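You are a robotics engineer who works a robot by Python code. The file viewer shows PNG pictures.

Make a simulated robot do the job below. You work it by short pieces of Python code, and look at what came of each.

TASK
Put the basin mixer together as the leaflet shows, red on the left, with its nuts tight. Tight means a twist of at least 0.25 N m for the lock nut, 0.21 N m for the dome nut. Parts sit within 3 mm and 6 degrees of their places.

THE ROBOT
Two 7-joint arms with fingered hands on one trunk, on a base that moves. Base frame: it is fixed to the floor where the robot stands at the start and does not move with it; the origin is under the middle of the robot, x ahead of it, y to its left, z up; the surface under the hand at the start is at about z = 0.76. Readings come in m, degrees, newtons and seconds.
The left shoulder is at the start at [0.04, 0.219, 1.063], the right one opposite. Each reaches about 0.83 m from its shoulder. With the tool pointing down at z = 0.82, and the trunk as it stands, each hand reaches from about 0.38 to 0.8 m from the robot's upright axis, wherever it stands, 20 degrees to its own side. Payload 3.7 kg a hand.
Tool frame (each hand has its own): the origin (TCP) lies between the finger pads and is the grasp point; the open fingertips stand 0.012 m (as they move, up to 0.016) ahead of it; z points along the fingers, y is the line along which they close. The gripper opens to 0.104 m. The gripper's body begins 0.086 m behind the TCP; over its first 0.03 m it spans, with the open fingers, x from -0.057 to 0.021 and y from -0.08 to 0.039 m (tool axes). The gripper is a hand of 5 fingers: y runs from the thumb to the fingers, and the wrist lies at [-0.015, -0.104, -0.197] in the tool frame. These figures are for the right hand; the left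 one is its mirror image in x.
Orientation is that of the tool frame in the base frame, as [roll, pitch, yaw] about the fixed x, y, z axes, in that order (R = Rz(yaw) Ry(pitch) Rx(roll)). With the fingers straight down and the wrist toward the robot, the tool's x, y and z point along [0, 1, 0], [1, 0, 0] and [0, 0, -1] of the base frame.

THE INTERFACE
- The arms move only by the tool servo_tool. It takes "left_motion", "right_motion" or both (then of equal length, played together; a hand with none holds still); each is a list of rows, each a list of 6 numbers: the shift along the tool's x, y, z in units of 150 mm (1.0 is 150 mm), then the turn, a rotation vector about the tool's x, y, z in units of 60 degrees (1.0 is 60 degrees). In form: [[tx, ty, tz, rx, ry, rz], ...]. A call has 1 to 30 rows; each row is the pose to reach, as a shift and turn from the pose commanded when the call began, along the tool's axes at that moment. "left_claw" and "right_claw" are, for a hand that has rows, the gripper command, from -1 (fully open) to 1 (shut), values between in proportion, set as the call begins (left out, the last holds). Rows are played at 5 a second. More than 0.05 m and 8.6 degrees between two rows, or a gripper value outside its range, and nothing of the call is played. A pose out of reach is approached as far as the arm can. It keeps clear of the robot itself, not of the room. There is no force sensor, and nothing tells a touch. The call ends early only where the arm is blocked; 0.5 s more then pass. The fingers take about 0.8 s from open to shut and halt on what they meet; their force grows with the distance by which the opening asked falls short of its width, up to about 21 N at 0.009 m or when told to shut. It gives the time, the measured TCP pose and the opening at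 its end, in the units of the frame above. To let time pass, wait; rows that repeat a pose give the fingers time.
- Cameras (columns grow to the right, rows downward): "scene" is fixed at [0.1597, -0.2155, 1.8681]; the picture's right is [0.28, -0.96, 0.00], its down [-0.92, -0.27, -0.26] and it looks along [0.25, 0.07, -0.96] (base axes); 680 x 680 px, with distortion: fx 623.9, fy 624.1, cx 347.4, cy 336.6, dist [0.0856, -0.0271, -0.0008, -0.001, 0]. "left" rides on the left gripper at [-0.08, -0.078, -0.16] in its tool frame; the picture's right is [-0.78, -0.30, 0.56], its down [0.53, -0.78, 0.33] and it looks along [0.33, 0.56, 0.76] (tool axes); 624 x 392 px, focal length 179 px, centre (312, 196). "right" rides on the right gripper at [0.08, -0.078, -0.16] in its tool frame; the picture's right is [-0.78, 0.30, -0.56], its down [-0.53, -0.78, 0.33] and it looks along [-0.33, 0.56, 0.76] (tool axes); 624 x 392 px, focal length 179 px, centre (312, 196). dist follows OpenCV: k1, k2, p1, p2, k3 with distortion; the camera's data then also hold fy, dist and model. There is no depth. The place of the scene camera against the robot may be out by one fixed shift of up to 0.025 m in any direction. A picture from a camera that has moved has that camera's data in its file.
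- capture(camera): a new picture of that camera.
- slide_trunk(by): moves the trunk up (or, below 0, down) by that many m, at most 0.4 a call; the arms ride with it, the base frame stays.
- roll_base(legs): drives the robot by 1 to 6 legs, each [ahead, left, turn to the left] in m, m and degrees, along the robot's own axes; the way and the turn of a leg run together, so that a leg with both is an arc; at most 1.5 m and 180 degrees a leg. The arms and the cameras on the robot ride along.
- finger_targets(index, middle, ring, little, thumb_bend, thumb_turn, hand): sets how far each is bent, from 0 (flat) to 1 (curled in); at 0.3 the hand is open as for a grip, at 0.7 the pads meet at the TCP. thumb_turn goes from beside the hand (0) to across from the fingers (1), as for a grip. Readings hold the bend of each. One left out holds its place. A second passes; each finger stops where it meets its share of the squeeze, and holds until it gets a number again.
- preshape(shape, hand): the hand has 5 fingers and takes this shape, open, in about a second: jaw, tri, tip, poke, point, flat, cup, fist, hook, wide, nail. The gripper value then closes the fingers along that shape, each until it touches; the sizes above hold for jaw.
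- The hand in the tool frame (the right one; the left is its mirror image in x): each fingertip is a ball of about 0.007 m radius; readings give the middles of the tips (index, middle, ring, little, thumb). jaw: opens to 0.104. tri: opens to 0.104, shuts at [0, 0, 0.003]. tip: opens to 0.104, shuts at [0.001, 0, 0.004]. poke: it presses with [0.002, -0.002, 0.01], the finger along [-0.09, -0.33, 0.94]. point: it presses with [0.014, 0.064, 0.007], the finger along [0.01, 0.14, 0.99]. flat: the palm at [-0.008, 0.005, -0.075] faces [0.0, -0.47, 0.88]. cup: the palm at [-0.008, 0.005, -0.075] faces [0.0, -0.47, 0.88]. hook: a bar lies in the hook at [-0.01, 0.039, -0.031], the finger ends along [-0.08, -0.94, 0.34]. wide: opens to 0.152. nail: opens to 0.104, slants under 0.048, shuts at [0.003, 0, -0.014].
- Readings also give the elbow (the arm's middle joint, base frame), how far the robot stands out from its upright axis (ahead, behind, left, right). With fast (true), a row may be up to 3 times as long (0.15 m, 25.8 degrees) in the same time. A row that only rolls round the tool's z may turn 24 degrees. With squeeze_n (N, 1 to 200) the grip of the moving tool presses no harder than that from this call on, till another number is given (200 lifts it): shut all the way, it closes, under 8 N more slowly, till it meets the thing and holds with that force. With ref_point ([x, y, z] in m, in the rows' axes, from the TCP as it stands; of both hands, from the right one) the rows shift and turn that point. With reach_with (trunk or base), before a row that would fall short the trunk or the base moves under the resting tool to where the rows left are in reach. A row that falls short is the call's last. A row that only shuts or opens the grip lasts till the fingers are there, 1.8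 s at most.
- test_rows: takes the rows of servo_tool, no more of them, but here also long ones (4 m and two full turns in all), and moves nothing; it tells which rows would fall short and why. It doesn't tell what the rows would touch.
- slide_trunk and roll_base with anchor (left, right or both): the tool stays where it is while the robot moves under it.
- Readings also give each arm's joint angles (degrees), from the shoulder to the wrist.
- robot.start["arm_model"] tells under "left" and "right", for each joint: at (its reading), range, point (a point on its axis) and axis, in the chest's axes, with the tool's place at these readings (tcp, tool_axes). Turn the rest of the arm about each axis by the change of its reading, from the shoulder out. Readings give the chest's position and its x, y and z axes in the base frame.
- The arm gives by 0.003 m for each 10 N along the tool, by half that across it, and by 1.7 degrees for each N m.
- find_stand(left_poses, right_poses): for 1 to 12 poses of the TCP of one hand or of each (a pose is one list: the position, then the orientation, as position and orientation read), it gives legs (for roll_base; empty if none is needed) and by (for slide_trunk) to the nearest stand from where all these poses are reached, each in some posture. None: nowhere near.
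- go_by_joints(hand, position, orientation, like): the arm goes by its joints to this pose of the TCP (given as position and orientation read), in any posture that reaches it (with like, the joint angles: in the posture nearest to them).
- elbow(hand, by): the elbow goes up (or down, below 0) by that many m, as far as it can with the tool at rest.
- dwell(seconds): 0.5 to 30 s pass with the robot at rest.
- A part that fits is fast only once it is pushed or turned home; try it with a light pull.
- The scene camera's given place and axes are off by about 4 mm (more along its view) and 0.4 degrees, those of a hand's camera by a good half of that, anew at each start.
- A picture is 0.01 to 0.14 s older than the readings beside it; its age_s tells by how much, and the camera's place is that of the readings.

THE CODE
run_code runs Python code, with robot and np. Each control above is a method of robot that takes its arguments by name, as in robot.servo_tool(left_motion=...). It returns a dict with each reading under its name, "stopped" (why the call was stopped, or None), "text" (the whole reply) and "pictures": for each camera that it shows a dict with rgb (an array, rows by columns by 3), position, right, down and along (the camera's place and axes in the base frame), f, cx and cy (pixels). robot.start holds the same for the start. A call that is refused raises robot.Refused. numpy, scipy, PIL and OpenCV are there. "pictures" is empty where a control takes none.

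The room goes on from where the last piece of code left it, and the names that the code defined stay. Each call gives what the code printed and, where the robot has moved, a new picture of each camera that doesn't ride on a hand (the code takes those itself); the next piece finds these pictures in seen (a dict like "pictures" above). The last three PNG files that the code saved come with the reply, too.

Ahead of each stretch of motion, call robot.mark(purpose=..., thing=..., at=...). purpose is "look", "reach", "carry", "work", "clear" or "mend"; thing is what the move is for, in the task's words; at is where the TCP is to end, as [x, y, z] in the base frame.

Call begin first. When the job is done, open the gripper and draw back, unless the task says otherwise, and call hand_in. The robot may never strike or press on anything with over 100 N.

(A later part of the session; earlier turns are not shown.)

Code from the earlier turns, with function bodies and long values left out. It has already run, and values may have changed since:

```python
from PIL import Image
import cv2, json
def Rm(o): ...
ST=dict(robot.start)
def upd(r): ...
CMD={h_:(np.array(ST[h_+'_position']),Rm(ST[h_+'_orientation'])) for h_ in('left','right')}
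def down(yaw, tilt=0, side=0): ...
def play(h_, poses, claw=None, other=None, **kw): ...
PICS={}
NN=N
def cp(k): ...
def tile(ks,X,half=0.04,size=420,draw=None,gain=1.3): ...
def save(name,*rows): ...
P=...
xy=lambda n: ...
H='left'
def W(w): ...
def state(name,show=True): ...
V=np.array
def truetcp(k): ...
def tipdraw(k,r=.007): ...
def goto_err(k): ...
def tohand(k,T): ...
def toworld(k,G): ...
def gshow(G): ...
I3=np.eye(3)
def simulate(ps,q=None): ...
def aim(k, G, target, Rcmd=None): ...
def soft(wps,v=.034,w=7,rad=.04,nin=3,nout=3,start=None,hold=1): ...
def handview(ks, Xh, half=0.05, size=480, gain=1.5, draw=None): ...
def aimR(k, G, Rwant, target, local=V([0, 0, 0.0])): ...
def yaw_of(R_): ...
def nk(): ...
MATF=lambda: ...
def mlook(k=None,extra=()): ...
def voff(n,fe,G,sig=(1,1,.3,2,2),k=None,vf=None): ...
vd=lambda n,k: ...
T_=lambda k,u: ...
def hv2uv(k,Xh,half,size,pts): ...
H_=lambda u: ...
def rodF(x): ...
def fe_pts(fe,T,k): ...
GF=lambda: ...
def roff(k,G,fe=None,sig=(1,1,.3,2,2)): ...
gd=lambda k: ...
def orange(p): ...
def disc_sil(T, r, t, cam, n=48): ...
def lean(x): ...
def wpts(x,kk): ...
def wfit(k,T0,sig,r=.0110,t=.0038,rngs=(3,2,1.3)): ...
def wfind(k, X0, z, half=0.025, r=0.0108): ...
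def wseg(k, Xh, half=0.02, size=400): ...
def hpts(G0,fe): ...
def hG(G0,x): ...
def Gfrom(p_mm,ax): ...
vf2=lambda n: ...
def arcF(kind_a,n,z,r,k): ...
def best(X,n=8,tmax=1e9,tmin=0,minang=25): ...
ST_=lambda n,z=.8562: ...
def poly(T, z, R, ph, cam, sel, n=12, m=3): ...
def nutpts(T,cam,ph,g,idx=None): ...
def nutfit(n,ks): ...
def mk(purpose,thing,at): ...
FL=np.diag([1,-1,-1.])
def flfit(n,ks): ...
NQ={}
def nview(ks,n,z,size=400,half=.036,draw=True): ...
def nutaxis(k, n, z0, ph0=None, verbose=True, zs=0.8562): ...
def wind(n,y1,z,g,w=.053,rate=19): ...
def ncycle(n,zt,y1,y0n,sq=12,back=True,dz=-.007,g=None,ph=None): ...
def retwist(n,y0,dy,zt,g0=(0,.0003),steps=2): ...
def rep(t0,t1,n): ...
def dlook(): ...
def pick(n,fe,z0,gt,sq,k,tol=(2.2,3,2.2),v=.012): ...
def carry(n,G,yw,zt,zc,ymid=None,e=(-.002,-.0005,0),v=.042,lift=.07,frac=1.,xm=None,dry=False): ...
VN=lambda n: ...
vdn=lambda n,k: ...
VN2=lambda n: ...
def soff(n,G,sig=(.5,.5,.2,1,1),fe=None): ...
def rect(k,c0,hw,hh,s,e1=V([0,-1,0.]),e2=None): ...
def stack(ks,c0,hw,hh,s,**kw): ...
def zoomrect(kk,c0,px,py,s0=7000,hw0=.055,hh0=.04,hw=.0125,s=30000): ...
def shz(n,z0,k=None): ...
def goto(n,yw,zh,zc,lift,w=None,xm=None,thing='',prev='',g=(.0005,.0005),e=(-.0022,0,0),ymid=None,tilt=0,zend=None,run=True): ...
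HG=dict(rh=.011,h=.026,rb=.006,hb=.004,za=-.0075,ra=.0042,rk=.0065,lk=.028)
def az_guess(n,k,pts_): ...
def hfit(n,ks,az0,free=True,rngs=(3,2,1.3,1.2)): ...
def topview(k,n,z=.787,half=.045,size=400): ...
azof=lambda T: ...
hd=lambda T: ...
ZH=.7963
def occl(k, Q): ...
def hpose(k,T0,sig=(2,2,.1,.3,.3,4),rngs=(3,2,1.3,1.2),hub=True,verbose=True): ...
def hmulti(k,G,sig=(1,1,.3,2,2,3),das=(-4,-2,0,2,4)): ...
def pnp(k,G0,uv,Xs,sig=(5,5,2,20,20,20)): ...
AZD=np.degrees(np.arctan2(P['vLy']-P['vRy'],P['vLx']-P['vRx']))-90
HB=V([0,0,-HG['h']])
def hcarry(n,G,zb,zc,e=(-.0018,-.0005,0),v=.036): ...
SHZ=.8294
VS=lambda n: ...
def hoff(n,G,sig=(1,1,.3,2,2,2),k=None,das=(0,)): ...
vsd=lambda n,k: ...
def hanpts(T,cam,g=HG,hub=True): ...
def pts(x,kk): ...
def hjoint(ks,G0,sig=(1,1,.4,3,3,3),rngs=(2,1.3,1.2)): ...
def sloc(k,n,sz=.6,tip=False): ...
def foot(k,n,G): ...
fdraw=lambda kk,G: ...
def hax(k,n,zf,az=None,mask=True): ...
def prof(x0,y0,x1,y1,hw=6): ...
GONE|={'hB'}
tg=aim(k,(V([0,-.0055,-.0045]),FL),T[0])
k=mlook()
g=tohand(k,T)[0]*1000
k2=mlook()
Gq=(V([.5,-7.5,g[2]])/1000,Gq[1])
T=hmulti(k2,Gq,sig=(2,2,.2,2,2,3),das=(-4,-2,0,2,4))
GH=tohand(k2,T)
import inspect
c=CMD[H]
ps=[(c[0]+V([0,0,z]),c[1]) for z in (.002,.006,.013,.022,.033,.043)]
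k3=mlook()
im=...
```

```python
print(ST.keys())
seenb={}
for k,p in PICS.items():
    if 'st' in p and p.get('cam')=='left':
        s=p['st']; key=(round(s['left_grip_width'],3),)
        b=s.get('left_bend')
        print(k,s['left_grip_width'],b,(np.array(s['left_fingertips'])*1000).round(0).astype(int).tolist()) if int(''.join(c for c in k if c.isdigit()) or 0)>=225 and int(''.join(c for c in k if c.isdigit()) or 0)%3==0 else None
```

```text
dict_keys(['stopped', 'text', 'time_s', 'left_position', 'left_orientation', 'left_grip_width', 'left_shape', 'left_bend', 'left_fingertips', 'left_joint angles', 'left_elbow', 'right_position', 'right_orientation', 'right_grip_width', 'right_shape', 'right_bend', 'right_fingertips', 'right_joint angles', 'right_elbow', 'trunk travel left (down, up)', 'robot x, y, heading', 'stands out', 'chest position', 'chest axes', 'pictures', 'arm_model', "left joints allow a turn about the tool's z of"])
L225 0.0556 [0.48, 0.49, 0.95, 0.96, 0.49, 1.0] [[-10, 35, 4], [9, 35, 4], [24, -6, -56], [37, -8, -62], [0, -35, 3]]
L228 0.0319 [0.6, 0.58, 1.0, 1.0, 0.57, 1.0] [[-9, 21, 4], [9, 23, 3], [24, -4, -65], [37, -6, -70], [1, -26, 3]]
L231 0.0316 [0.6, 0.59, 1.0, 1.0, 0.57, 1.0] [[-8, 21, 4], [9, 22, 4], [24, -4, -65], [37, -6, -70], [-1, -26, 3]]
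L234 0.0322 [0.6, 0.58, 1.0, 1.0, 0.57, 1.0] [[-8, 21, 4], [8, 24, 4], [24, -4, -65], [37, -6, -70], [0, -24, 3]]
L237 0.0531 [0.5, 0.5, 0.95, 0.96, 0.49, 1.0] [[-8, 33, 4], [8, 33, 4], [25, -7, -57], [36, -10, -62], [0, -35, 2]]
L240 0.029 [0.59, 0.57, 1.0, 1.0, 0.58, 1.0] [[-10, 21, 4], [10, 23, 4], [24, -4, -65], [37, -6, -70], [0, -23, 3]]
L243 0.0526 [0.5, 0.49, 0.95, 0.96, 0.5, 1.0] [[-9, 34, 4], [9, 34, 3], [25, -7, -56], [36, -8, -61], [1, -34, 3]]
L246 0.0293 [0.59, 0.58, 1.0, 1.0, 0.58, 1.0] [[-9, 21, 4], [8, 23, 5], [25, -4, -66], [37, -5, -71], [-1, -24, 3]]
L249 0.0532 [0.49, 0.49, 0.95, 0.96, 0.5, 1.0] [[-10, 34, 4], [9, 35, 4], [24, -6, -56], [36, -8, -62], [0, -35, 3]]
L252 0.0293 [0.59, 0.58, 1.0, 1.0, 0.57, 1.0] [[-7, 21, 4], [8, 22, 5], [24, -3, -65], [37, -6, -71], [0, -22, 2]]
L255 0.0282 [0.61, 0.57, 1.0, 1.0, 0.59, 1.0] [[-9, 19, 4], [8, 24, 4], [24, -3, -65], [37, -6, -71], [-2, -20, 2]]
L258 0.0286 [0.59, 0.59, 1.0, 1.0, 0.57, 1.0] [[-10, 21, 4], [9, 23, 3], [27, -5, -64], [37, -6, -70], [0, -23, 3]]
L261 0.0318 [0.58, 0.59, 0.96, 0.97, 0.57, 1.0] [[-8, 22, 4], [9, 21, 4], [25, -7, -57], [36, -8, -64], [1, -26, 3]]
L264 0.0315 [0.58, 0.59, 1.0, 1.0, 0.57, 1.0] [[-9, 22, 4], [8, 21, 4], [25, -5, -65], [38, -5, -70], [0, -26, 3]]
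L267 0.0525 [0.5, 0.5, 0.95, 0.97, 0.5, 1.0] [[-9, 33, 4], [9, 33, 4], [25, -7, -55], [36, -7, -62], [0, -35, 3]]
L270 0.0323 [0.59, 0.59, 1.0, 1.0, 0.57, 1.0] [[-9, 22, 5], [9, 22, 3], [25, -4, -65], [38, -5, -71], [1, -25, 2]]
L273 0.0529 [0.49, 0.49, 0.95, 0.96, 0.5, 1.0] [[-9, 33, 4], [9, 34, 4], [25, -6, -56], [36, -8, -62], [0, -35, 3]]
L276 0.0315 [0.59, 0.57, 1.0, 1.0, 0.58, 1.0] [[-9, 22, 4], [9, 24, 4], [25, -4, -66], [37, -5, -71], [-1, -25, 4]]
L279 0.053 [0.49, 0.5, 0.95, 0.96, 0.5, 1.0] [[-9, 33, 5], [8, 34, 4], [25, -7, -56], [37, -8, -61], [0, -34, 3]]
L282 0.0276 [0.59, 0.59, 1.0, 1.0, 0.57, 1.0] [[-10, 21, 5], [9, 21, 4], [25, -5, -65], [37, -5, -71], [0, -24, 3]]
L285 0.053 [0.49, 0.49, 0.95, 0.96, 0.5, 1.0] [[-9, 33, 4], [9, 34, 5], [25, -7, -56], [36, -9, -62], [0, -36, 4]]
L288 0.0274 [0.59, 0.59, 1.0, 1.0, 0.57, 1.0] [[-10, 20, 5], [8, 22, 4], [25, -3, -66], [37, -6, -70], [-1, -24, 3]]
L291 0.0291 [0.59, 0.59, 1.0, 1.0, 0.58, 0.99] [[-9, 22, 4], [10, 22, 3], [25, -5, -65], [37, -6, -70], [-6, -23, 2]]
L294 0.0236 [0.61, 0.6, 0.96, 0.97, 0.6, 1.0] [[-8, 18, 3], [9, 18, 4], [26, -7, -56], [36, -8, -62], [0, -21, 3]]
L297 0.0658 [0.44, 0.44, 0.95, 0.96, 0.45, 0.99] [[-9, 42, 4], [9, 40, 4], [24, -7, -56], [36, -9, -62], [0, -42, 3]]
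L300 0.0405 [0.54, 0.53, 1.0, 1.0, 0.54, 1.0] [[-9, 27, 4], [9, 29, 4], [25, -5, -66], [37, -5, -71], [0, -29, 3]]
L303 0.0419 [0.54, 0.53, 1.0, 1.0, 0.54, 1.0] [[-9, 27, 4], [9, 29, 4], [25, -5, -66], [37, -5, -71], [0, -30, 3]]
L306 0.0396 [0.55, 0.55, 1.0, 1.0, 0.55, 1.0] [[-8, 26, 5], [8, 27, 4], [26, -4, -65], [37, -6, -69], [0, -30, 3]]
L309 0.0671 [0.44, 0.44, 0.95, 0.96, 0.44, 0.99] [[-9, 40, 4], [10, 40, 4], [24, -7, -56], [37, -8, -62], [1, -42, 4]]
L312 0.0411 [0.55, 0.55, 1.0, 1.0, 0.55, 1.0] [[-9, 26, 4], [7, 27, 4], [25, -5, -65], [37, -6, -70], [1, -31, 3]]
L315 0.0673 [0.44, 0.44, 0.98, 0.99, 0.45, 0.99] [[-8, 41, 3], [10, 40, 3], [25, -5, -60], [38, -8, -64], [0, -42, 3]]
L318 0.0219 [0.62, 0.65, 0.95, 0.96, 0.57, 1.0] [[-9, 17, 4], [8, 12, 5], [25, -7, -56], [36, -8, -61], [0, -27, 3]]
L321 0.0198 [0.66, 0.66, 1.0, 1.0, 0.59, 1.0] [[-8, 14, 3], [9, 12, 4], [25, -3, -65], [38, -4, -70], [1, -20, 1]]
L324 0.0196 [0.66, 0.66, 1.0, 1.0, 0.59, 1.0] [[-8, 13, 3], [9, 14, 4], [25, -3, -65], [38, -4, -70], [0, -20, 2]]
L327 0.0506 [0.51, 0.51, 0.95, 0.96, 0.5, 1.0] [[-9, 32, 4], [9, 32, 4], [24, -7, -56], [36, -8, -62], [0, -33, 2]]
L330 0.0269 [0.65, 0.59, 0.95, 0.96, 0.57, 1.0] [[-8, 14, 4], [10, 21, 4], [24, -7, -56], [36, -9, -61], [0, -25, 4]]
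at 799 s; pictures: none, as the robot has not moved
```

```python
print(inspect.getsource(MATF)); print(MATF()); print(GONE); print(NN.get(k2),NN.get('L329'),NN.get('L328'),NN.get('L327'))
for k in PICS:
    s=PICS[k].get('st',{})
    if s.get('left_shape') in('nail','tip') and PICS[k].get('cam')=='left': print(k,s['left_shape'],s['left_grip_width'],s['left_bend'],(np.array(s['left_fingertips'])*1000).round(0).astype(int).tolist())
print(xy('hA'),xy('capR'),{k:v for k,v in P.items() if k.startswith('cap') or k.startswith('h')})
```

```text
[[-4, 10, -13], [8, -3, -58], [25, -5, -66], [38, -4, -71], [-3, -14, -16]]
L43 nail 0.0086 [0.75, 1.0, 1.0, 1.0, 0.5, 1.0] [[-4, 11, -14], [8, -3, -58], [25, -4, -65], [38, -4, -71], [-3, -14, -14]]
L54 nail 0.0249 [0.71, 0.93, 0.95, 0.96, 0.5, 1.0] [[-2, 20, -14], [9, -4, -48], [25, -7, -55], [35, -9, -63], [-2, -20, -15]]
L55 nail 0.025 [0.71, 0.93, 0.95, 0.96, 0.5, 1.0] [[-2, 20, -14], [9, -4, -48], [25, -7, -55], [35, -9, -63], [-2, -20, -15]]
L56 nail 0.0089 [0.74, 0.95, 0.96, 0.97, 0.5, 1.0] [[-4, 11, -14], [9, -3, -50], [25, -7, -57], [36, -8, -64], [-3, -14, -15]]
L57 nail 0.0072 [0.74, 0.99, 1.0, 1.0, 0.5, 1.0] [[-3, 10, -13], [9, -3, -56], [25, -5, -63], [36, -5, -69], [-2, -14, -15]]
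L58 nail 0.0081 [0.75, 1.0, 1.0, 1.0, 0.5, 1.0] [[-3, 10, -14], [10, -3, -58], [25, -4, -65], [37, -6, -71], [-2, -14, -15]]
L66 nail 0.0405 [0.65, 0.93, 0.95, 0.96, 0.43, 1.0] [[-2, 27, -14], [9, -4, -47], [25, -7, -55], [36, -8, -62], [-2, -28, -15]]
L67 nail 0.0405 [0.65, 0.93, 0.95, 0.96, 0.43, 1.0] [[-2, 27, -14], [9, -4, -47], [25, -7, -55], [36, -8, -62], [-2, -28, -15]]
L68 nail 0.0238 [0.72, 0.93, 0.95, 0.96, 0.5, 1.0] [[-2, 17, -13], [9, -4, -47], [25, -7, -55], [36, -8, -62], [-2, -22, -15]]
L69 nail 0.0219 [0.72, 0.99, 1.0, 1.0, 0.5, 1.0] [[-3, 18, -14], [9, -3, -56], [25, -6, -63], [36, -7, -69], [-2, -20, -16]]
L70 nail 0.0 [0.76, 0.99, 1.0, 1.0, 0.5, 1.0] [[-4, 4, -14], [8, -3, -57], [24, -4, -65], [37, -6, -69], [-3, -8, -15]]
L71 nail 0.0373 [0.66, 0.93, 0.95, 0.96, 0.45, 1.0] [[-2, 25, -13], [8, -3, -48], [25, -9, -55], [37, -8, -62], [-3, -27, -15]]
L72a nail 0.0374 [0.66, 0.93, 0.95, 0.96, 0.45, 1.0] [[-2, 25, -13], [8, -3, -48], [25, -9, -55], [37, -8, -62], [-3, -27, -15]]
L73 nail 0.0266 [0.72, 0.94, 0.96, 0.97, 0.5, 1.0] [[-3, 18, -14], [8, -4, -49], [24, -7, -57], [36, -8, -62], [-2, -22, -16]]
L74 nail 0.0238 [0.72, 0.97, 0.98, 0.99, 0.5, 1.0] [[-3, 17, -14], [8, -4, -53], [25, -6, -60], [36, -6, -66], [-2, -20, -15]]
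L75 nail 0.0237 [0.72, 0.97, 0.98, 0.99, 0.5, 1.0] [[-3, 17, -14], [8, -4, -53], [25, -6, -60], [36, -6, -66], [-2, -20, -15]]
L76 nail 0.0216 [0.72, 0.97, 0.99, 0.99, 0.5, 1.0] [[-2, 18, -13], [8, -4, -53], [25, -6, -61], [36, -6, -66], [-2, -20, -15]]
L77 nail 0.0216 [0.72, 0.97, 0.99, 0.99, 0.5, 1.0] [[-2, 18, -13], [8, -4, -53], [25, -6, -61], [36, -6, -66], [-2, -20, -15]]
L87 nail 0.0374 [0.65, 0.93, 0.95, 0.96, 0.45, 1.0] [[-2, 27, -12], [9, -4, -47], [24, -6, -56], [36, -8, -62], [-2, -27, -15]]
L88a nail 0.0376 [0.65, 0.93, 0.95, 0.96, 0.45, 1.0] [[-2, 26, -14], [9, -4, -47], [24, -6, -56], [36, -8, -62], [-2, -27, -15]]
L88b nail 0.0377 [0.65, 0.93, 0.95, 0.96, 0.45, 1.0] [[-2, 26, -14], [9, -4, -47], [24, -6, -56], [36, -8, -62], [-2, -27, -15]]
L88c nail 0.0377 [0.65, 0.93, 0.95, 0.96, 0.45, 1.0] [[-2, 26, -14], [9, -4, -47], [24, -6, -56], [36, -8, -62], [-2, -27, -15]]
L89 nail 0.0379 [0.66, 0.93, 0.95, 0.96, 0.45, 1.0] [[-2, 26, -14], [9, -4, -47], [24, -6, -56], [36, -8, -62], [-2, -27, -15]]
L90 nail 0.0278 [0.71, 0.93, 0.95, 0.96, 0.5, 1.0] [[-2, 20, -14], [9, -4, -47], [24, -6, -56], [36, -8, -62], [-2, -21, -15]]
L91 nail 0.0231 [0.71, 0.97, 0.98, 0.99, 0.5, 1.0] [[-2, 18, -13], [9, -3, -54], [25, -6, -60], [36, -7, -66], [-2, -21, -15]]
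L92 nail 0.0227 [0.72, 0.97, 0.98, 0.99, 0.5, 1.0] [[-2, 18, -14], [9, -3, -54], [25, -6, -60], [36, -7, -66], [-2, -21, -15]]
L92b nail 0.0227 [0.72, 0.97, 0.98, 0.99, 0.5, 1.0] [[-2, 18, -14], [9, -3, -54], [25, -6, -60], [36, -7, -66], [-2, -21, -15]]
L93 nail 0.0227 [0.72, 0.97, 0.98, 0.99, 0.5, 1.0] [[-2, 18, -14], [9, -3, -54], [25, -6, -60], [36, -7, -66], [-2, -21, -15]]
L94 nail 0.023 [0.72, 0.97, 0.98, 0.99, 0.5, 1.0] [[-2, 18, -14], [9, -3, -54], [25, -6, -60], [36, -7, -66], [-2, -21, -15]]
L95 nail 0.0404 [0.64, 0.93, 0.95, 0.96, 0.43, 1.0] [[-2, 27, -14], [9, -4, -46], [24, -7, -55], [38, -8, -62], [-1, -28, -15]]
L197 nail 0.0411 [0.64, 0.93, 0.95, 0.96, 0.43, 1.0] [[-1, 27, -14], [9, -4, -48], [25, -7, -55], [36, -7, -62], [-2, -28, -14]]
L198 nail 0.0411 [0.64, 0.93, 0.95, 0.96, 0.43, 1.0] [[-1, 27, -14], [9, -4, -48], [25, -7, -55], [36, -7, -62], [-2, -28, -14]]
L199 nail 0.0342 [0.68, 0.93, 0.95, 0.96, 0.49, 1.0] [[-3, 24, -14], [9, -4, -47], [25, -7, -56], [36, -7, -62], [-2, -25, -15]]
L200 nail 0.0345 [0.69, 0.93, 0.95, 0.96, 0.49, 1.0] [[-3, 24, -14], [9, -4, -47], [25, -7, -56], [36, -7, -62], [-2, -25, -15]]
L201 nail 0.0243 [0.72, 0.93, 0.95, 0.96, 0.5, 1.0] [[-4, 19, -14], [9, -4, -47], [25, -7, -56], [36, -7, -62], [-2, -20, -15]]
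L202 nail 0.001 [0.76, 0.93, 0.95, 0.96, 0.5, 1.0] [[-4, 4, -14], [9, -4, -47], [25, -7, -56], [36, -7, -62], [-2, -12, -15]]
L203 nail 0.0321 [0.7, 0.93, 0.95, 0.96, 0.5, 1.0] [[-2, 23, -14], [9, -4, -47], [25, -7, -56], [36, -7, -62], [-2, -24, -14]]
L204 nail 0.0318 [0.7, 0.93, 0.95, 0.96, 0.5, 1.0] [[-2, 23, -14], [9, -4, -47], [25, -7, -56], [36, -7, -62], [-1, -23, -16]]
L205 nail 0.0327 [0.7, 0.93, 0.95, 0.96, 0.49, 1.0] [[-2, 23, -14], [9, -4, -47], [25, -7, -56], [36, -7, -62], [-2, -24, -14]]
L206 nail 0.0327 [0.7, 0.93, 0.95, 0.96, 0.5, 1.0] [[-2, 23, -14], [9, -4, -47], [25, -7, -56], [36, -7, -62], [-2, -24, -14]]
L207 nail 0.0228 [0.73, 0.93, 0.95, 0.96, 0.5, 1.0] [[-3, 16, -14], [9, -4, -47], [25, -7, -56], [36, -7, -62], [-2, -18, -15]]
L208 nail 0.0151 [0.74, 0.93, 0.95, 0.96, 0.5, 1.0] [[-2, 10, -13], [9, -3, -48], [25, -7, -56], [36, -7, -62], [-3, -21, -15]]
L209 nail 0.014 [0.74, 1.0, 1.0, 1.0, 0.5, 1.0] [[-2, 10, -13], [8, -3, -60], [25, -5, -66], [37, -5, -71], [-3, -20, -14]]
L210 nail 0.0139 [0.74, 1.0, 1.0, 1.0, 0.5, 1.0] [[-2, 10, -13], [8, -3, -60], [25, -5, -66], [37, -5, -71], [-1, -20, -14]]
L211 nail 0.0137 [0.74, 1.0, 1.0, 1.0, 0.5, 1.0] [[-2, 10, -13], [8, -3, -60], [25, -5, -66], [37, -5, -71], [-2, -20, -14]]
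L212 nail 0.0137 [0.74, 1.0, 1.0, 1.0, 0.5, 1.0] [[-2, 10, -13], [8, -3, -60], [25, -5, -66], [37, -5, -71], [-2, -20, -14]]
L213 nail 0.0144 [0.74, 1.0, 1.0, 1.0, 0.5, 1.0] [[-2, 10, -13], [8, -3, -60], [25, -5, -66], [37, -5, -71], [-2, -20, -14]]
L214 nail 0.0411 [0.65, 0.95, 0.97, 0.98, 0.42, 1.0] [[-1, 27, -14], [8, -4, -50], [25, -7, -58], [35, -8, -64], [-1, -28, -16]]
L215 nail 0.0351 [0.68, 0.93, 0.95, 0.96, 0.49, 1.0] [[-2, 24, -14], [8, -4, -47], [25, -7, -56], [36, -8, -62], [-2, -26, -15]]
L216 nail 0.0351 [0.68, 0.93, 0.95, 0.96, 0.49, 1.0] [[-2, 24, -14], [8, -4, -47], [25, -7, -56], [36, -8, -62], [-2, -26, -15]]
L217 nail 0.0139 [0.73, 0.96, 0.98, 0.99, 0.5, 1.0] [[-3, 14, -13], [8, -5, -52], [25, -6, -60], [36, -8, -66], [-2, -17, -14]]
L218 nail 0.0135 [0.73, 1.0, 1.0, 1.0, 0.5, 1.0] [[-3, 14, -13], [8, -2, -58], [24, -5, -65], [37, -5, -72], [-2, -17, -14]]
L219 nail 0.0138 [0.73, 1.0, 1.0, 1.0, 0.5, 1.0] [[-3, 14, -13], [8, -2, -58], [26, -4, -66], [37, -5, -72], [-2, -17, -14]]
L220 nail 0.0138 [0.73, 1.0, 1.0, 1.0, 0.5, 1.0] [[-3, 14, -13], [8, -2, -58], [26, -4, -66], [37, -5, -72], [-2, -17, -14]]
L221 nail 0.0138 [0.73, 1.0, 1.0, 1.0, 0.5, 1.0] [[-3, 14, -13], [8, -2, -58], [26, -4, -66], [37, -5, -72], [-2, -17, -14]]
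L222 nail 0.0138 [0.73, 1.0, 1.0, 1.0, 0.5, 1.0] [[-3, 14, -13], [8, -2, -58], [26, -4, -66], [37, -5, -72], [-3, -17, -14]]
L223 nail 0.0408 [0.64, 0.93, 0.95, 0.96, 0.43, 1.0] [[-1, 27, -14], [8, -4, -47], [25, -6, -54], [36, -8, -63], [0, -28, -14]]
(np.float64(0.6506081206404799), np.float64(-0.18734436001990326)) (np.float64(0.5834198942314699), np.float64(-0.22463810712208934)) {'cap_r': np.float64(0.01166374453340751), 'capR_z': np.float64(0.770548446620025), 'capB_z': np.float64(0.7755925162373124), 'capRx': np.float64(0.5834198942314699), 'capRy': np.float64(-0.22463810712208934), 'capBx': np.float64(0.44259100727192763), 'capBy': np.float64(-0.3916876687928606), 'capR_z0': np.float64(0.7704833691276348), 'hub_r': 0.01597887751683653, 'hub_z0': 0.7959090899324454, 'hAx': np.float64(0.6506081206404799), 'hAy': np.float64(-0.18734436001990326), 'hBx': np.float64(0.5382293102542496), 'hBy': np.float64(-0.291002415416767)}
at 799 s; pictures: none, as the robot has not moved
```

```python
print(len(MATF()),MATF()); print(GONE); print([NN.get(k) for k in ('L327','L328','L329','L330')])
NN[k3]=np.zeros(6)
T2=toworld(k2,GH); print(T2[0],azof(T2))
res=[]
for az in (-45,-40,-35,-30):
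    T=hpose(k3,(V([*T2[0][:2],ZH]),Rm([0,0,az])),sig=(3,3,.1,.3,.3,5),rngs=(4,3,2,1.3,1.2),verbose=False); print(az,T[0],azof(T)); res.append(T)
save('a.png',np.hstack([tile([k3],T[0],half=.045,size=400,draw=[hanpts(T,cp(k3)['position'])[0]]) for T in res[:3]]))
```

```text
8 [('all', 'p2x', 'p2y', 'p_z', 'p_r'), ('all', 'p1x', 'p1y', 'p_z', 'p_r'), ('far', 'wAx', 'wAy', 'w_z', 'w_ro'), ('far', 'wBx', 'wBy', 'w_z', 'w_ro'), ('all', 'nutAx', 'nutAy', 'n_z', 'n_ri'), ('all', 'nutBx', 'nutBy', 'n_z', 'n_ri'), ('all', 'shAx', 'shAy', 'sh_z', 'sh_r'), ('all', 'shBx', 'shBy', 'sh_z', 'sh_r')]
{'vR', 'hB', 'cB', 'wB', 'vL', 'nutA', 'shB', 'nutB', 'shA', 'wA'}
[array([ 0.1289,  1.0268, -0.4334,  0.    ,  0.    ,  0.    ]), array([0., 0., 0., 0., 0., 0.]), array([0., 0., 0., 0., 0., 0.]), array([0., 0., 0., 0., 0., 0.])]
[ 0.6509 -0.1884  0.7965] -27.469395396883115
-45 [ 0.6468 -0.1887  0.7963] -39.07973389340269
-40 [ 0.6468 -0.1887  0.7963] -39.05543858881516
-35 [ 0.6468 -0.1887  0.7963] -39.0329099561719
-30 [ 0.647  -0.1887  0.7963] -30.33278392071211
at 799 s; pictures: a.png
```

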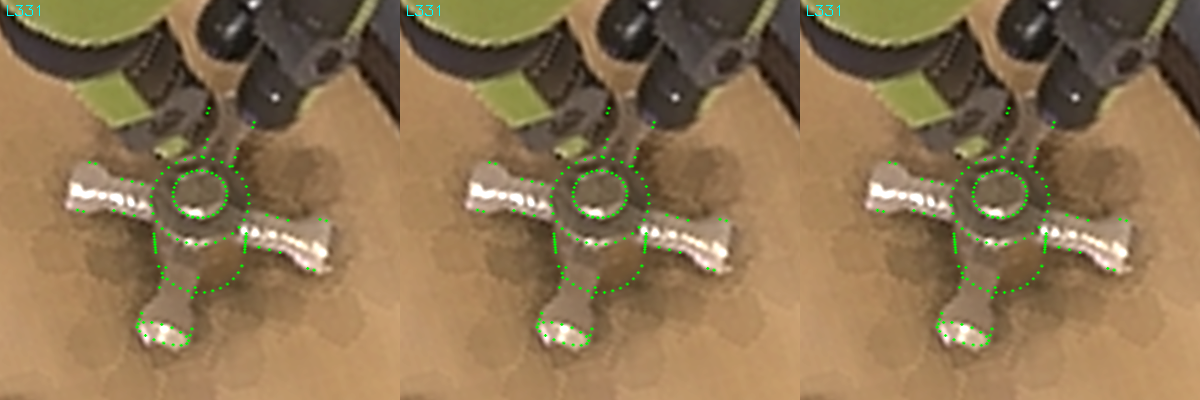

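```python
TH=res[1]; P['hAx'],P['hAy']=TH[0][:2]
mk('mend','right cross handle',[*xy('hA'),.791])
upd(robot.preshape(shape='tip',hand='left'))
print(ST['left_fingertips'],ST['left_grip_width'])
e,Re=goto_err(k3); yw=azof(TH)+45; Rb=down(yw)
tg=(V([*xy('hA'),.8125])-V([-.0025,0,0])-Rb@V([-.001,-.001,0]),Rb)
ps=soft([tg],v=.012,w=4,nin=1,nout=2,hold=0); simulate(ps)
play(H,ps,claw=W(.046),squeeze_n=200)
k4=nk(); state(k4); NN[k4]=np.zeros(6)
T4=hpose(k4,TH,sig=(2,2,.1,.3,.3,2),verbose=False); print(T4[0],azof(T4)); gshow(tohand(k4,T4)); print(goto_err(k4)[0])
save('a.png',tile([k4],T4[0],half=.05,size=700,draw=[NQ[k4]]))
```

```text
[[-0.0008, 0.0562, 0.0028], [0.0085, -0.0041, -0.0457], [0.0241, -0.0068, -0.0555], [0.0358, -0.0081, -0.0607], [0.0001, -0.0572, 0.0018]] 0.0954
sim: rows 5 margin 31.5 elbow ymax 0.027 end q [  89.   34. -116.   77. -126.   54.  -96.] [0.3809 0.0266 1.133 ]
left t 801.6 at [ 0.6474 -0.1861  0.8141] err mm [-2.8  1.5  1.6] rot [-0.1 -0.  -0.2] w 0.0429 elb [0.3793, 0.0311, 1.136] q [89.7, 35.1, -115.4, 78.9, -126.4, 53.8, -95.4]
L332 cam-tcp [ 0.6491 -0.1874  0.8122] minus cmd [-1.1  0.2 -0.3] rot [-0.09  0.05 -0.23] 
  tips [[0.1, 25.8, 4.2], [9.6, -4.8, -48.4], [-0.3, -30.6, 2.8]] [0.55, 0.93, 0.96, 0.97, 0.53, 1.0] 0.0429
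[ 0.6479 -0.1894  0.7963] -38.767324413172844
  in hand mm [-1.91 -1.39 15.91] axis [-0.05 -0.32]
[-0.0011  0.0002 -0.0003]
at 802 s; pictures: scene, a.png
```

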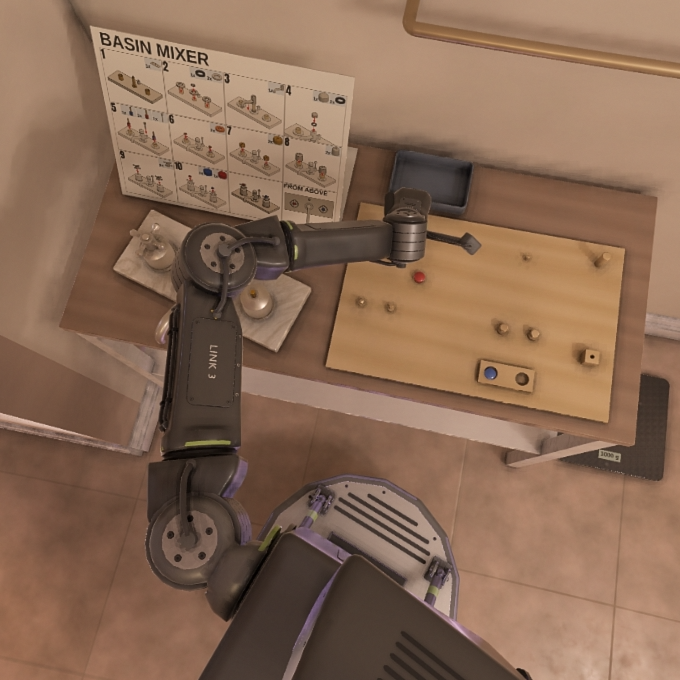

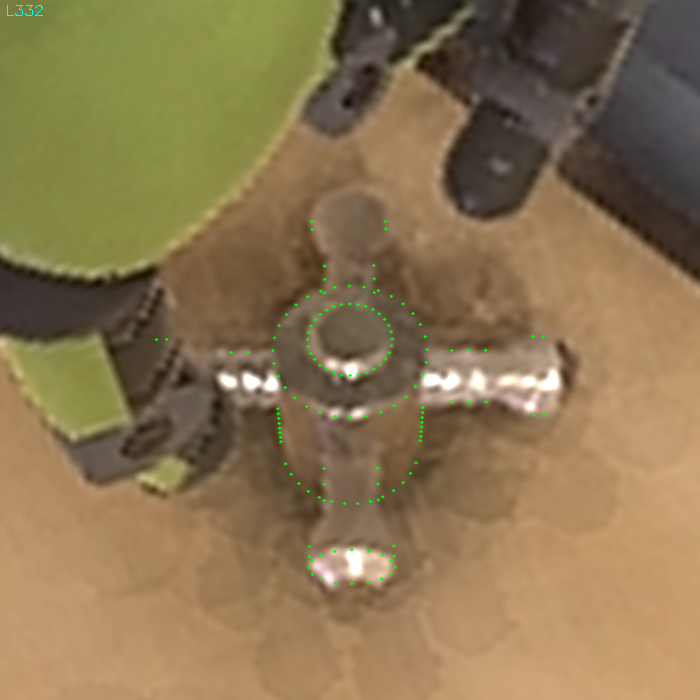

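```python
G4=tohand(k4,T4); c=CMD[H]; d=c[1]@(G4[0]-V([-.0003,-.002,-.0055])); print(d)
ps=[(c[0]+V([d[0]*a,d[1]*a,d[2]*b]),c[1]) for a,b in((.6,.2),(1,.55),(1,.85),(1,1))]
play(H,ps)
k5=nk(); state(k5); NN[k5]=np.zeros(6)
T5=hpose(k5,T4,sig=(2,2,.1,.3,.3,2),verbose=False); print(T5[0],azof(T5)); gshow(tohand(k5,T5)); print(goto_err(k5)[0])
save('a.png',tile([k5],T5[0],half=.05,size=700,draw=[NQ[k5]]))
```

```text
[ 0.0008 -0.0015 -0.0214]
left t 802.7 at [ 0.6489 -0.1889  0.7914] err mm [-2.1  0.2  0.3] rot [-0.1 -0.  -0.2] w 0.0454 elb [0.3833, 0.0204, 1.1227] q [87.1, 33.6, -115.6, 76.3, -128.0, 52.1, -94.2]
L333 cam-tcp [ 0.6494 -0.1901  0.7905] minus cmd [-1.6 -1.  -0.6] rot [-0.06  0.07 -0.09] 
  tips [[-0.8, 30.0, 4.3], [8.4, -4.8, -46.4], [-0.5, -31.3, 3.0]] [0.52, 0.93, 0.95, 0.96, 0.53, 1.0] 0.0454
[ 0.6469 -0.1897  0.7963] -38.51991696617274
  in hand mm [ 0.67 -2.53 -5.78] axis [-0.05 -0.29]
[-0.0016 -0.001  -0.0006]
at 803 s; pictures: scene, a.png
```

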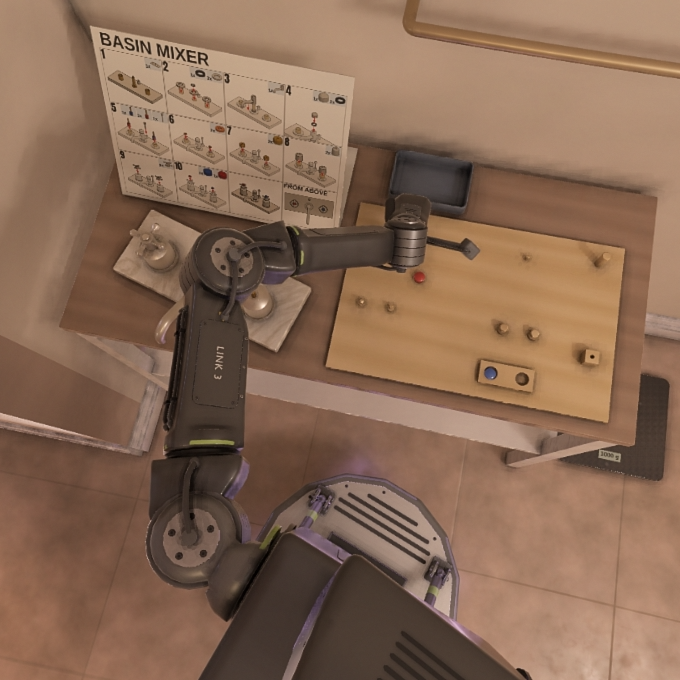

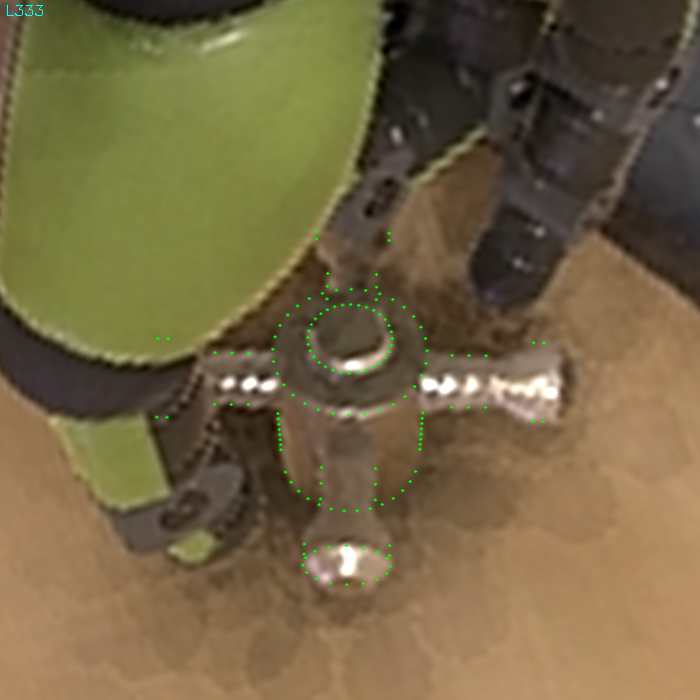

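```python
c=CMD[H]; p1=c[0]+c[1]@V([.0009,-.0006,0])
play(H,[(p1,c[1])]*5,claw=1,squeeze_n=10)
k6=nk(); state(k6); NN[k6]=np.zeros(6)
T6_=hpose(k6,T5,sig=(2,2,.3,1,1,3),verbose=False); print(T6_[0],azof(T6_)); GH=tohand(k6,T6_); gshow(GH)
save('a.png',tile([k6],T6_[0],half=.05,size=700,draw=[NQ[k6]]))
```

```text
left t 804.2 at [ 0.6488 -0.1876  0.792 ] err mm [-1.5  0.7  0.9] rot [-0.1 -0.  -0.2] w 0.0216 elb [0.3785, 0.0246, 1.1228] q [87.3, 33.9, -115.6, 76.7, -128.1, 52.2, -94.1]
L334 cam-tcp [ 0.6496 -0.1895  0.7908] minus cmd [-0.8 -1.2 -0.3] rot [-0.08  0.01 -0.12] 
  tips [[-0.4, 15.4, 4.0], [8.4, -4.8, -46.4], [0.3, -20.8, 3.9]] [0.63, 0.93, 0.95, 0.96, 0.6, 1.0] 0.0216
[ 0.6472 -0.1906  0.7962] -38.21453748239351
  in hand mm [-0.79 -2.5  -5.4 ] axis [0.37 0.07]
at 804 s; pictures: scene, a.png
```

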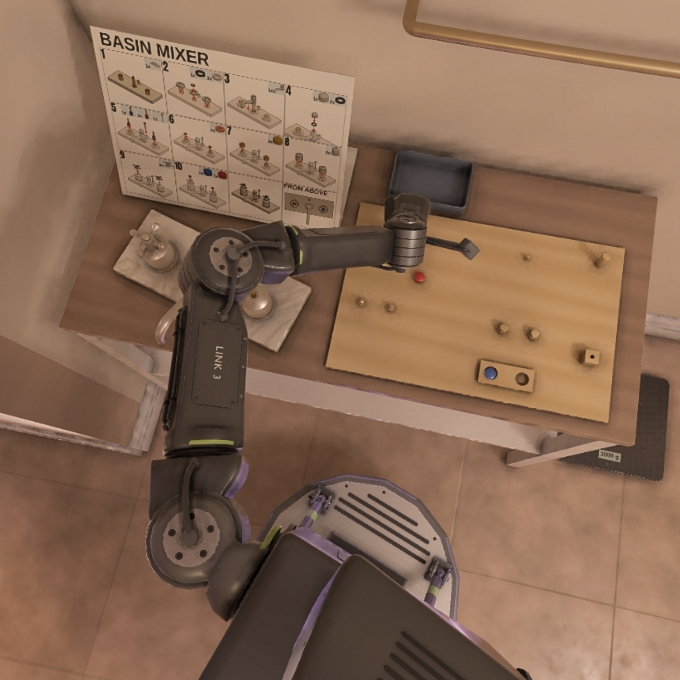

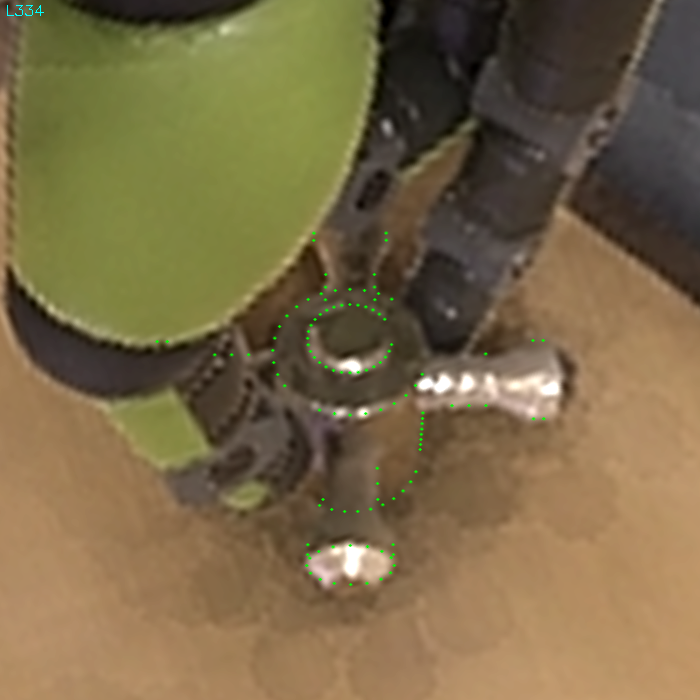

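```python
mk('carry','right cross handle',[*xy('vR'),.866])
c=CMD[H]
ps=[(c[0]+V([0,0,z]),c[1]) for z in (.002,.007,.015,.025,.035,.043)]
play(H,ps)
k7=nk(); state(k7); NN[k7]=np.zeros(6)
T7=hmulti(k7,GH); G7=tohand(k7,T7); gshow(G7)
save('a.png',handview([k6,k7],[0,0,0],half=.05,size=600,draw=lambda k:[(NQ[k],(0,255,0))]))
```

```text
left t 806.0 at [ 0.6476 -0.1882  0.8351] err mm [-2.7  0.1  1. ] rot [-0.1 -0.  -0.1] w 0.0183 elb [0.3778, 0.0358, 1.145] q [92.0, 36.0, -114.3, 80.9, -124.8, 56.1, -96.7]
L335 cam-tcp [ 0.6471 -0.1885  0.8353] minus cmd [-3.2 -0.2  1.2] rot [-0.1   0.02  0.01] 
  tips [[-0.8, 13.7, 4.4], [7.7, -1.7, -58.7], [-0.3, -16.8, 2.9]] [0.64, 1.0, 1.0, 1.0, 0.62, 1.0] 0.0183
    -4 19.8 -38.9 [-0.7 -1.2 -5.3] [0.  0.7]
    -2 20.4 -38.8 [-0.7 -1.2 -5.3] [0.  0.7]
    0 21.2 -38.7 [-0.6 -1.3 -5.3] [0.3 0.7]
    2 21.2 -38.6 [-0.6 -1.4 -5.3] [0.4 0.7]
    4 19.8 -38.9 [-0.7 -1.2 -5.3] [-0.1  0.7]
  in hand mm [-0.72 -1.23 -5.32] axis [0.03 0.73]
at 806 s; pictures: scene, a.png
```

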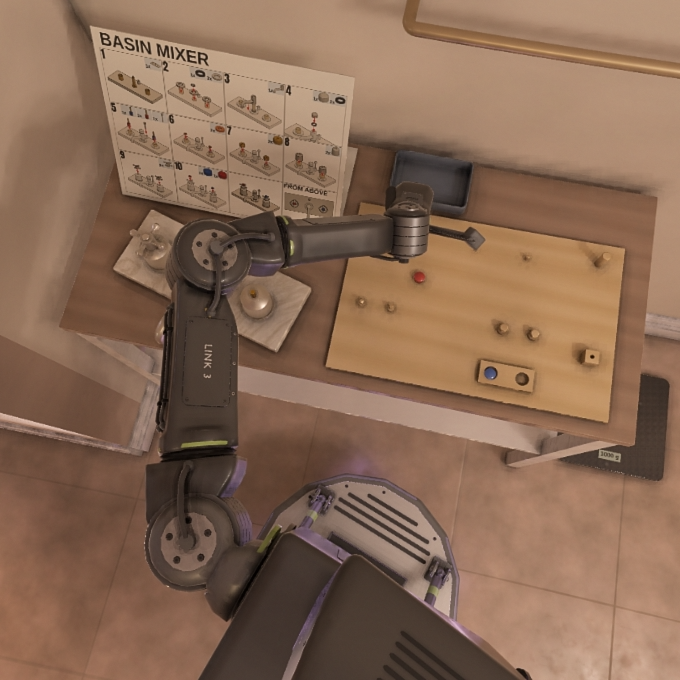

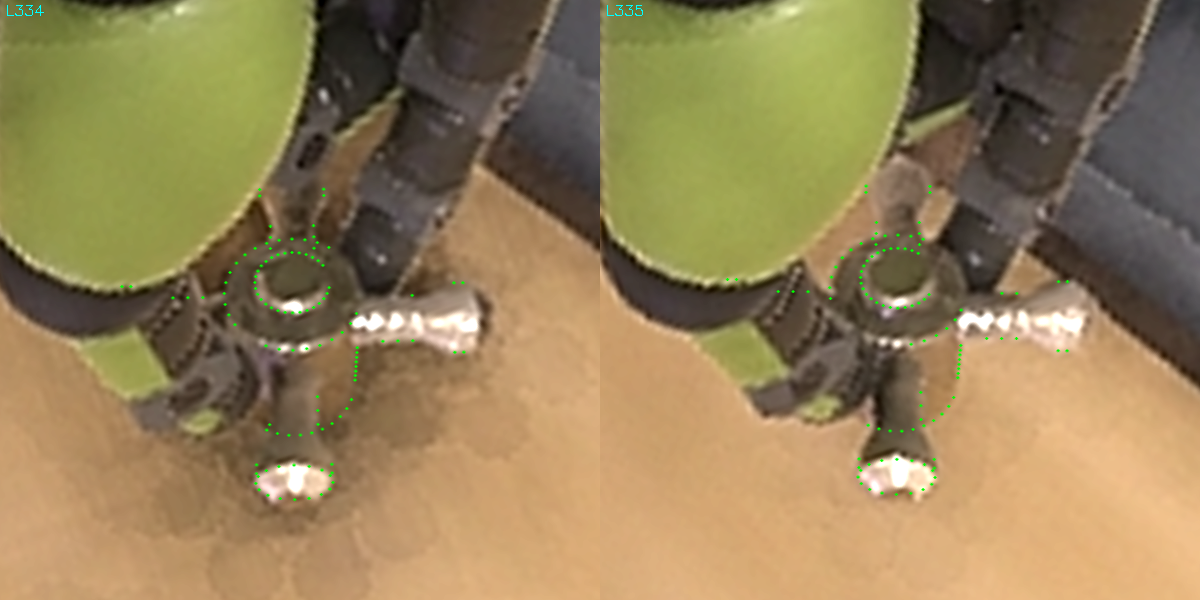

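```python
GH=G7
ps=hcarry('vR',GH,.866,.905)
# foot clearance along the way near the stem
ok=True
for p,R_ in ps:
    f=p+R_@(GH[0]+GH[1]@HB); dd=np.hypot(*(f[:2]-V(xy('vR'))))
    if dd<.06 and f[2]<.864: ok=False; print('low',f)
print(ok,yaw_of(ps[-1][1]))
if ok:
    play(H,ps)
    k8=nk(); state(k8); sloc(k8,'vR',.5); T8=hmulti(k8,GH); G8=tohand(k8,T8); gshow(G8); foot(k8,'vR',G8)
    save('a.png',handview([k7,k8],[0,0,.015],half=.06,size=600,draw=lambda k:[(NQ[k],(0,255,0))]))
```

```text
sim: rows 14 margin 12.5 elbow ymax 0.233 end q [ 105.   87. -119.  131. -137.   83.  -81.] [0.1879 0.2332 1.1435]
[[0.644, -0.181, 0.839], [0.631, -0.167, 0.849], [0.613, -0.145, 0.864], [0.592, -0.121, 0.88], [0.573, -0.099, 0.894], [0.553, -0.076, 0.904], [0.532, -0.051, 0.905], [0.51, -0.027, 0.905], [0.487, 0.0, 0.905], [0.47, 0.019, 0.905], [0.459, 0.032, 0.903], [0.452, 0.041, 0.894], [0.449, 0.044, 0.888], [0.449, 0.044, 0.888]]
True 33.98050500466132
left t 809.5 at [0.4482 0.0452 0.8902] err mm [-0.4  0.9  1.9] rot [-0.1 -0.3  0.1] w 0.0183 elb [0.1848, 0.2333, 1.1435] q [104.5, 87.7, -118.0, 131.7, -136.8, 83.4, -81.3]
L336 cam-tcp [0.4484 0.0441 0.8886] minus cmd [-0.2 -0.3  0.3] rot [-0.03 -0.08  0.02] 
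  tips [[-0.8, 13.7, 4.4], [7.7, -1.7, -58.7], [-0.3, -16.8, 2.9]] [0.64, 1.0, 1.0, 1.0, 0.62, 1.0] 0.0183
   L336 shift [ 1.12  0.47 -0.26] tip [0. 0.]
    -4 23.2 -11.4 [-0.4 -0.8 -5.2] [-0.7  0.3]
    -2 26.0 -11.3 [-0.2 -0.5 -5.2] [-1.8 -0.7]
    0 25.8 -11.1 [-0.2 -0.5 -5.2] [-1.8 -0.8]
    2 26.0 -11.1 [-0.3 -0.6 -5.2] [-1.5 -0.5]
    4 25.8 -11.1 [-0.3 -0.6 -5.2] [-1.4 -0.3]
  in hand mm [-0.4  -0.78 -5.18] axis [-0.66  0.3 ]
  foot [  2.91   1.62 865.89] tilt [-0.1 -0.8] az -11.4 err [0.9 0.2 0. ]
at 810 s; pictures: scene, a.png
```

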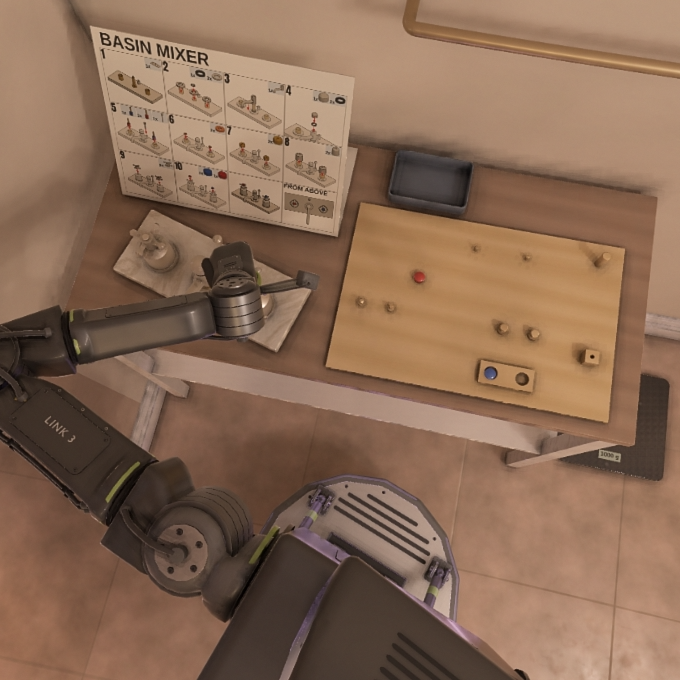

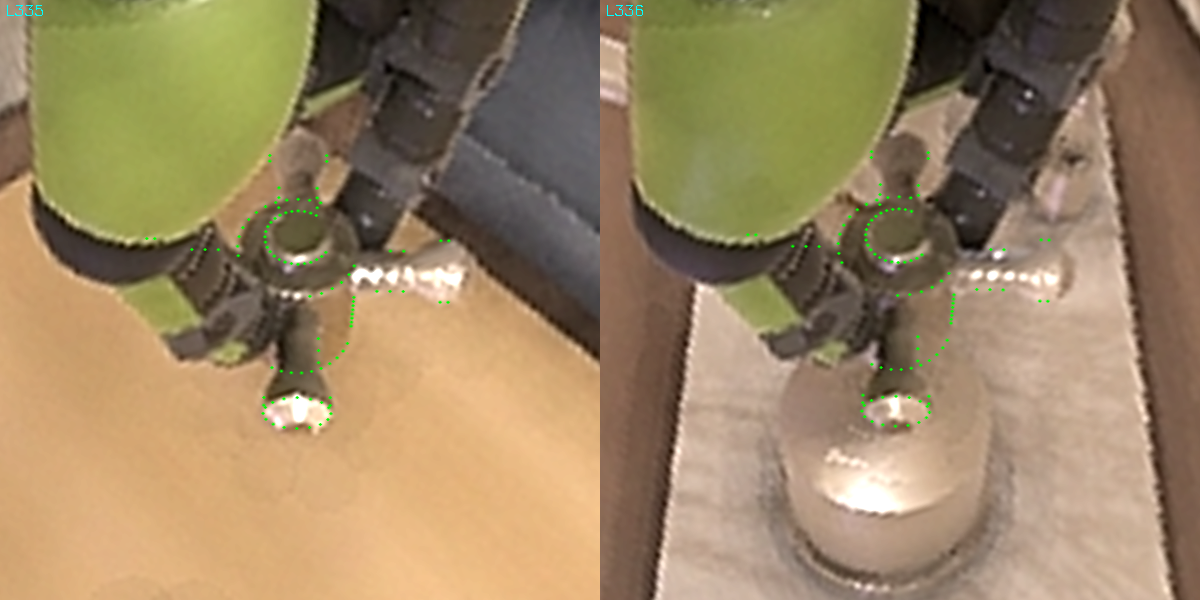

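```python
GH=hjoint([k7,k8],G7); foot(k8,'vR',GH)
bs=best(V([*xy('vR'),.85]),30); print(bs)
for k in ['L%d'%i for i in range(312,318)]+['L%d'%i for i in range(326,330)]:
    print(k,truetcp(k)[0],PICS[k]['st']['left_grip_width'])
```

```text
in hand mm [-0.45 -0.99 -4.9 ] axis [0.29 0.74]
     az in last -10.9
  foot [  2.86   0.96 865.6 ] tilt [-0.2  0.3] az -10.9 err [0.9 0.2 0. ]
[(np.float64(0.64), 'L191', 34, 460.9), (np.float64(0.65), 'L190', 33, 459.5), (np.float64(0.67), 'L189', 33, 458.4), (np.float64(0.69), 'L294', 26, 725.7), (np.float64(0.71), 'L293', 26, 724.2), (np.float64(0.72), 'L148', 29, 379.9), (np.float64(0.72), 'L188', 31, 457.2), (np.float64(0.75), 'L187', 30, 455.8), (np.float64(0.79), 'L186', 29, 455.1), (np.float64(0.9), 'L124', 38, 288.2), (np.float64(0.9), 'L125', 38, 288.9), (np.float64(0.9), 'L145', 41, 369.1), (np.float64(0.91), 'L141', 41, 353.1), (np.float64(0.91), 'L143', 41, 360.8), (np.float64(0.91), 'L147', 41, 377.5), (np.float64(0.92), 'L139', 40, 345.3), (np.float64(0.95), 'L123', 37, 286.9), (np.float64(0.95), 'L131', 41, 312.2), (np.float64(0.95), 'L133', 42, 320.2), (np.float64(0.95), 'L135', 41, 328.8), (np.float64(0.95), 'L137', 41, 336.8), (np.float64(0.96), 'L127', 41, 295.3), (np.float64(0.96), 'L129', 41, 303.9), (np.float64(1.17), 'L200', 76, 484.8), (np.float64(1.17), 'L201', 76, 485.8), (np.float64(1.18), 'L204', 75, 491.2), (np.float64(1.19), 'L206', 76, 493.4), (np.float64(1.19), 'L207', 76, 494.1), (np.float64(1.2), 'L203', 75, 489.6), (np.float64(1.2), 'L208', 76, 495.0)]
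L312 [0.446  0.0442 0.8648] 0.0411
L313 [0.4469 0.0426 0.8426] 0.0411
L314 [0.447  0.0439 0.8228] 0.0411
L315 [0.4466 0.0438 0.8246] 0.0673
L316 [ 0.5404 -0.2903  0.8272] 0.0559
L317 [ 0.5411 -0.2878  0.7937] 0.0559
L326 [0.4883 0.2453 0.8699] 0.0183
L327 [0.4877 0.2464 0.8716] 0.0506
L328 [ 0.6576 -0.1875  0.8277] 0.0547
L329 [ 0.6567 -0.1844  0.7922] 0.0547
at 810 s; pictures: none, as the robot has not moved
```

```python
for k in ('L314','L315'):
    old=NN[k].copy(); x=sloc(k,'vR',.5,tip=True); print(old.round(2))
save('a.png',tile(['L314','L315'],V([*xy('vR'),.84]),half=.04,size=600,draw=[arcF((0,360,24),'vR',.8562,.004,'L315')[0]]))
```

```text
L314 shift [-0.68 -1.42 -0.04] tip [ 0.19 -0.66]
[-0.68 -1.42 -0.06  0.    0.    0.  ]
   L315 shift [-1.14 -1.51 -0.6 ] tip [0.1  0.26]
[-1.17 -1.43 -0.82  0.    0.    0.  ]
at 810 s; pictures: a.png
```

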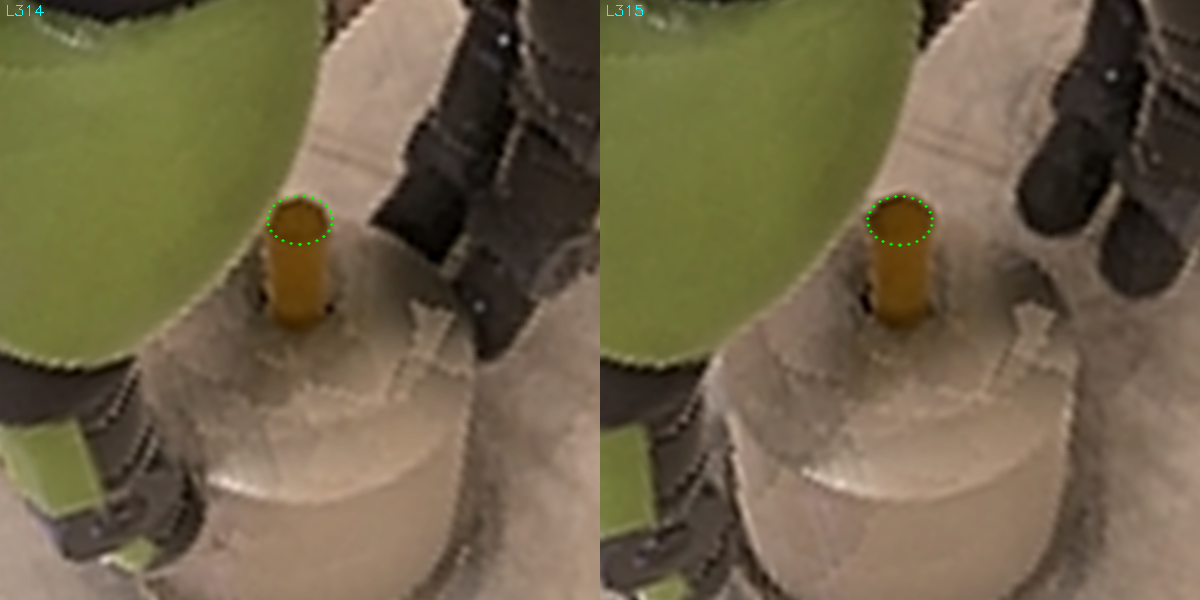

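```python
tg=aimR(k8,GH,Rm([0,0,AZD]),[*xy('vR'),.8585],HB); c=CMD[H]; print(tg[0]-c[0])
play(H,[(c[0]+(tg[0]-c[0])*V([.7,.7,.45]),tg[1]),tg,tg])
k9=nk(); state(k9); sloc(k9,'vR',.5); GH=hjoint([k7,k8,k9],GH); foot(k9,'vR',GH)
save('a.png',tile([k9],V([*xy('vR'),.85]),half=.06,size=700,draw=[NQ[k9],fe_pts([('near',0,0,0,.025),('near',0,0,-.040,.025),('cyl',0,0,-.035,.025,-.004)],(V([*xy('vR'),SHZ]),I3),k9)[0]]))
```

```text
[-0.0028 -0.0011 -0.0071]
left t 810.4 at [0.4449 0.0446 0.8824] err mm [-0.9  1.4  1.2] rot [ 0.2 -0.2  0. ] w 0.0183 elb [0.1841, 0.232, 1.1442] q [103.3, 87.2, -118.6, 132.1, -138.0, 83.5, -79.8]
L337 cam-tcp [0.4458 0.042  0.8824] minus cmd [-0.1 -1.3  1.2] rot [ 0.09 -0.19  0.1 ] 
  tips [[-0.8, 13.7, 4.4], [7.7, -1.7, -58.7], [-0.3, -16.8, 2.9]] [0.64, 1.0, 1.0, 1.0, 0.62, 1.0] 0.0183
   L337 shift [-0.08  0.99 -0.23] tip [0. 0.]
  in hand mm [-0.27 -0.94 -4.47] axis [0.79 0.78]
     az in last -10.7
  foot [ -0.93  -0.5  858.99] tilt [-0.4  0.3] az -10.7 err [-0.1 -0.3  0.9]
at 810 s; pictures: scene, a.png
```

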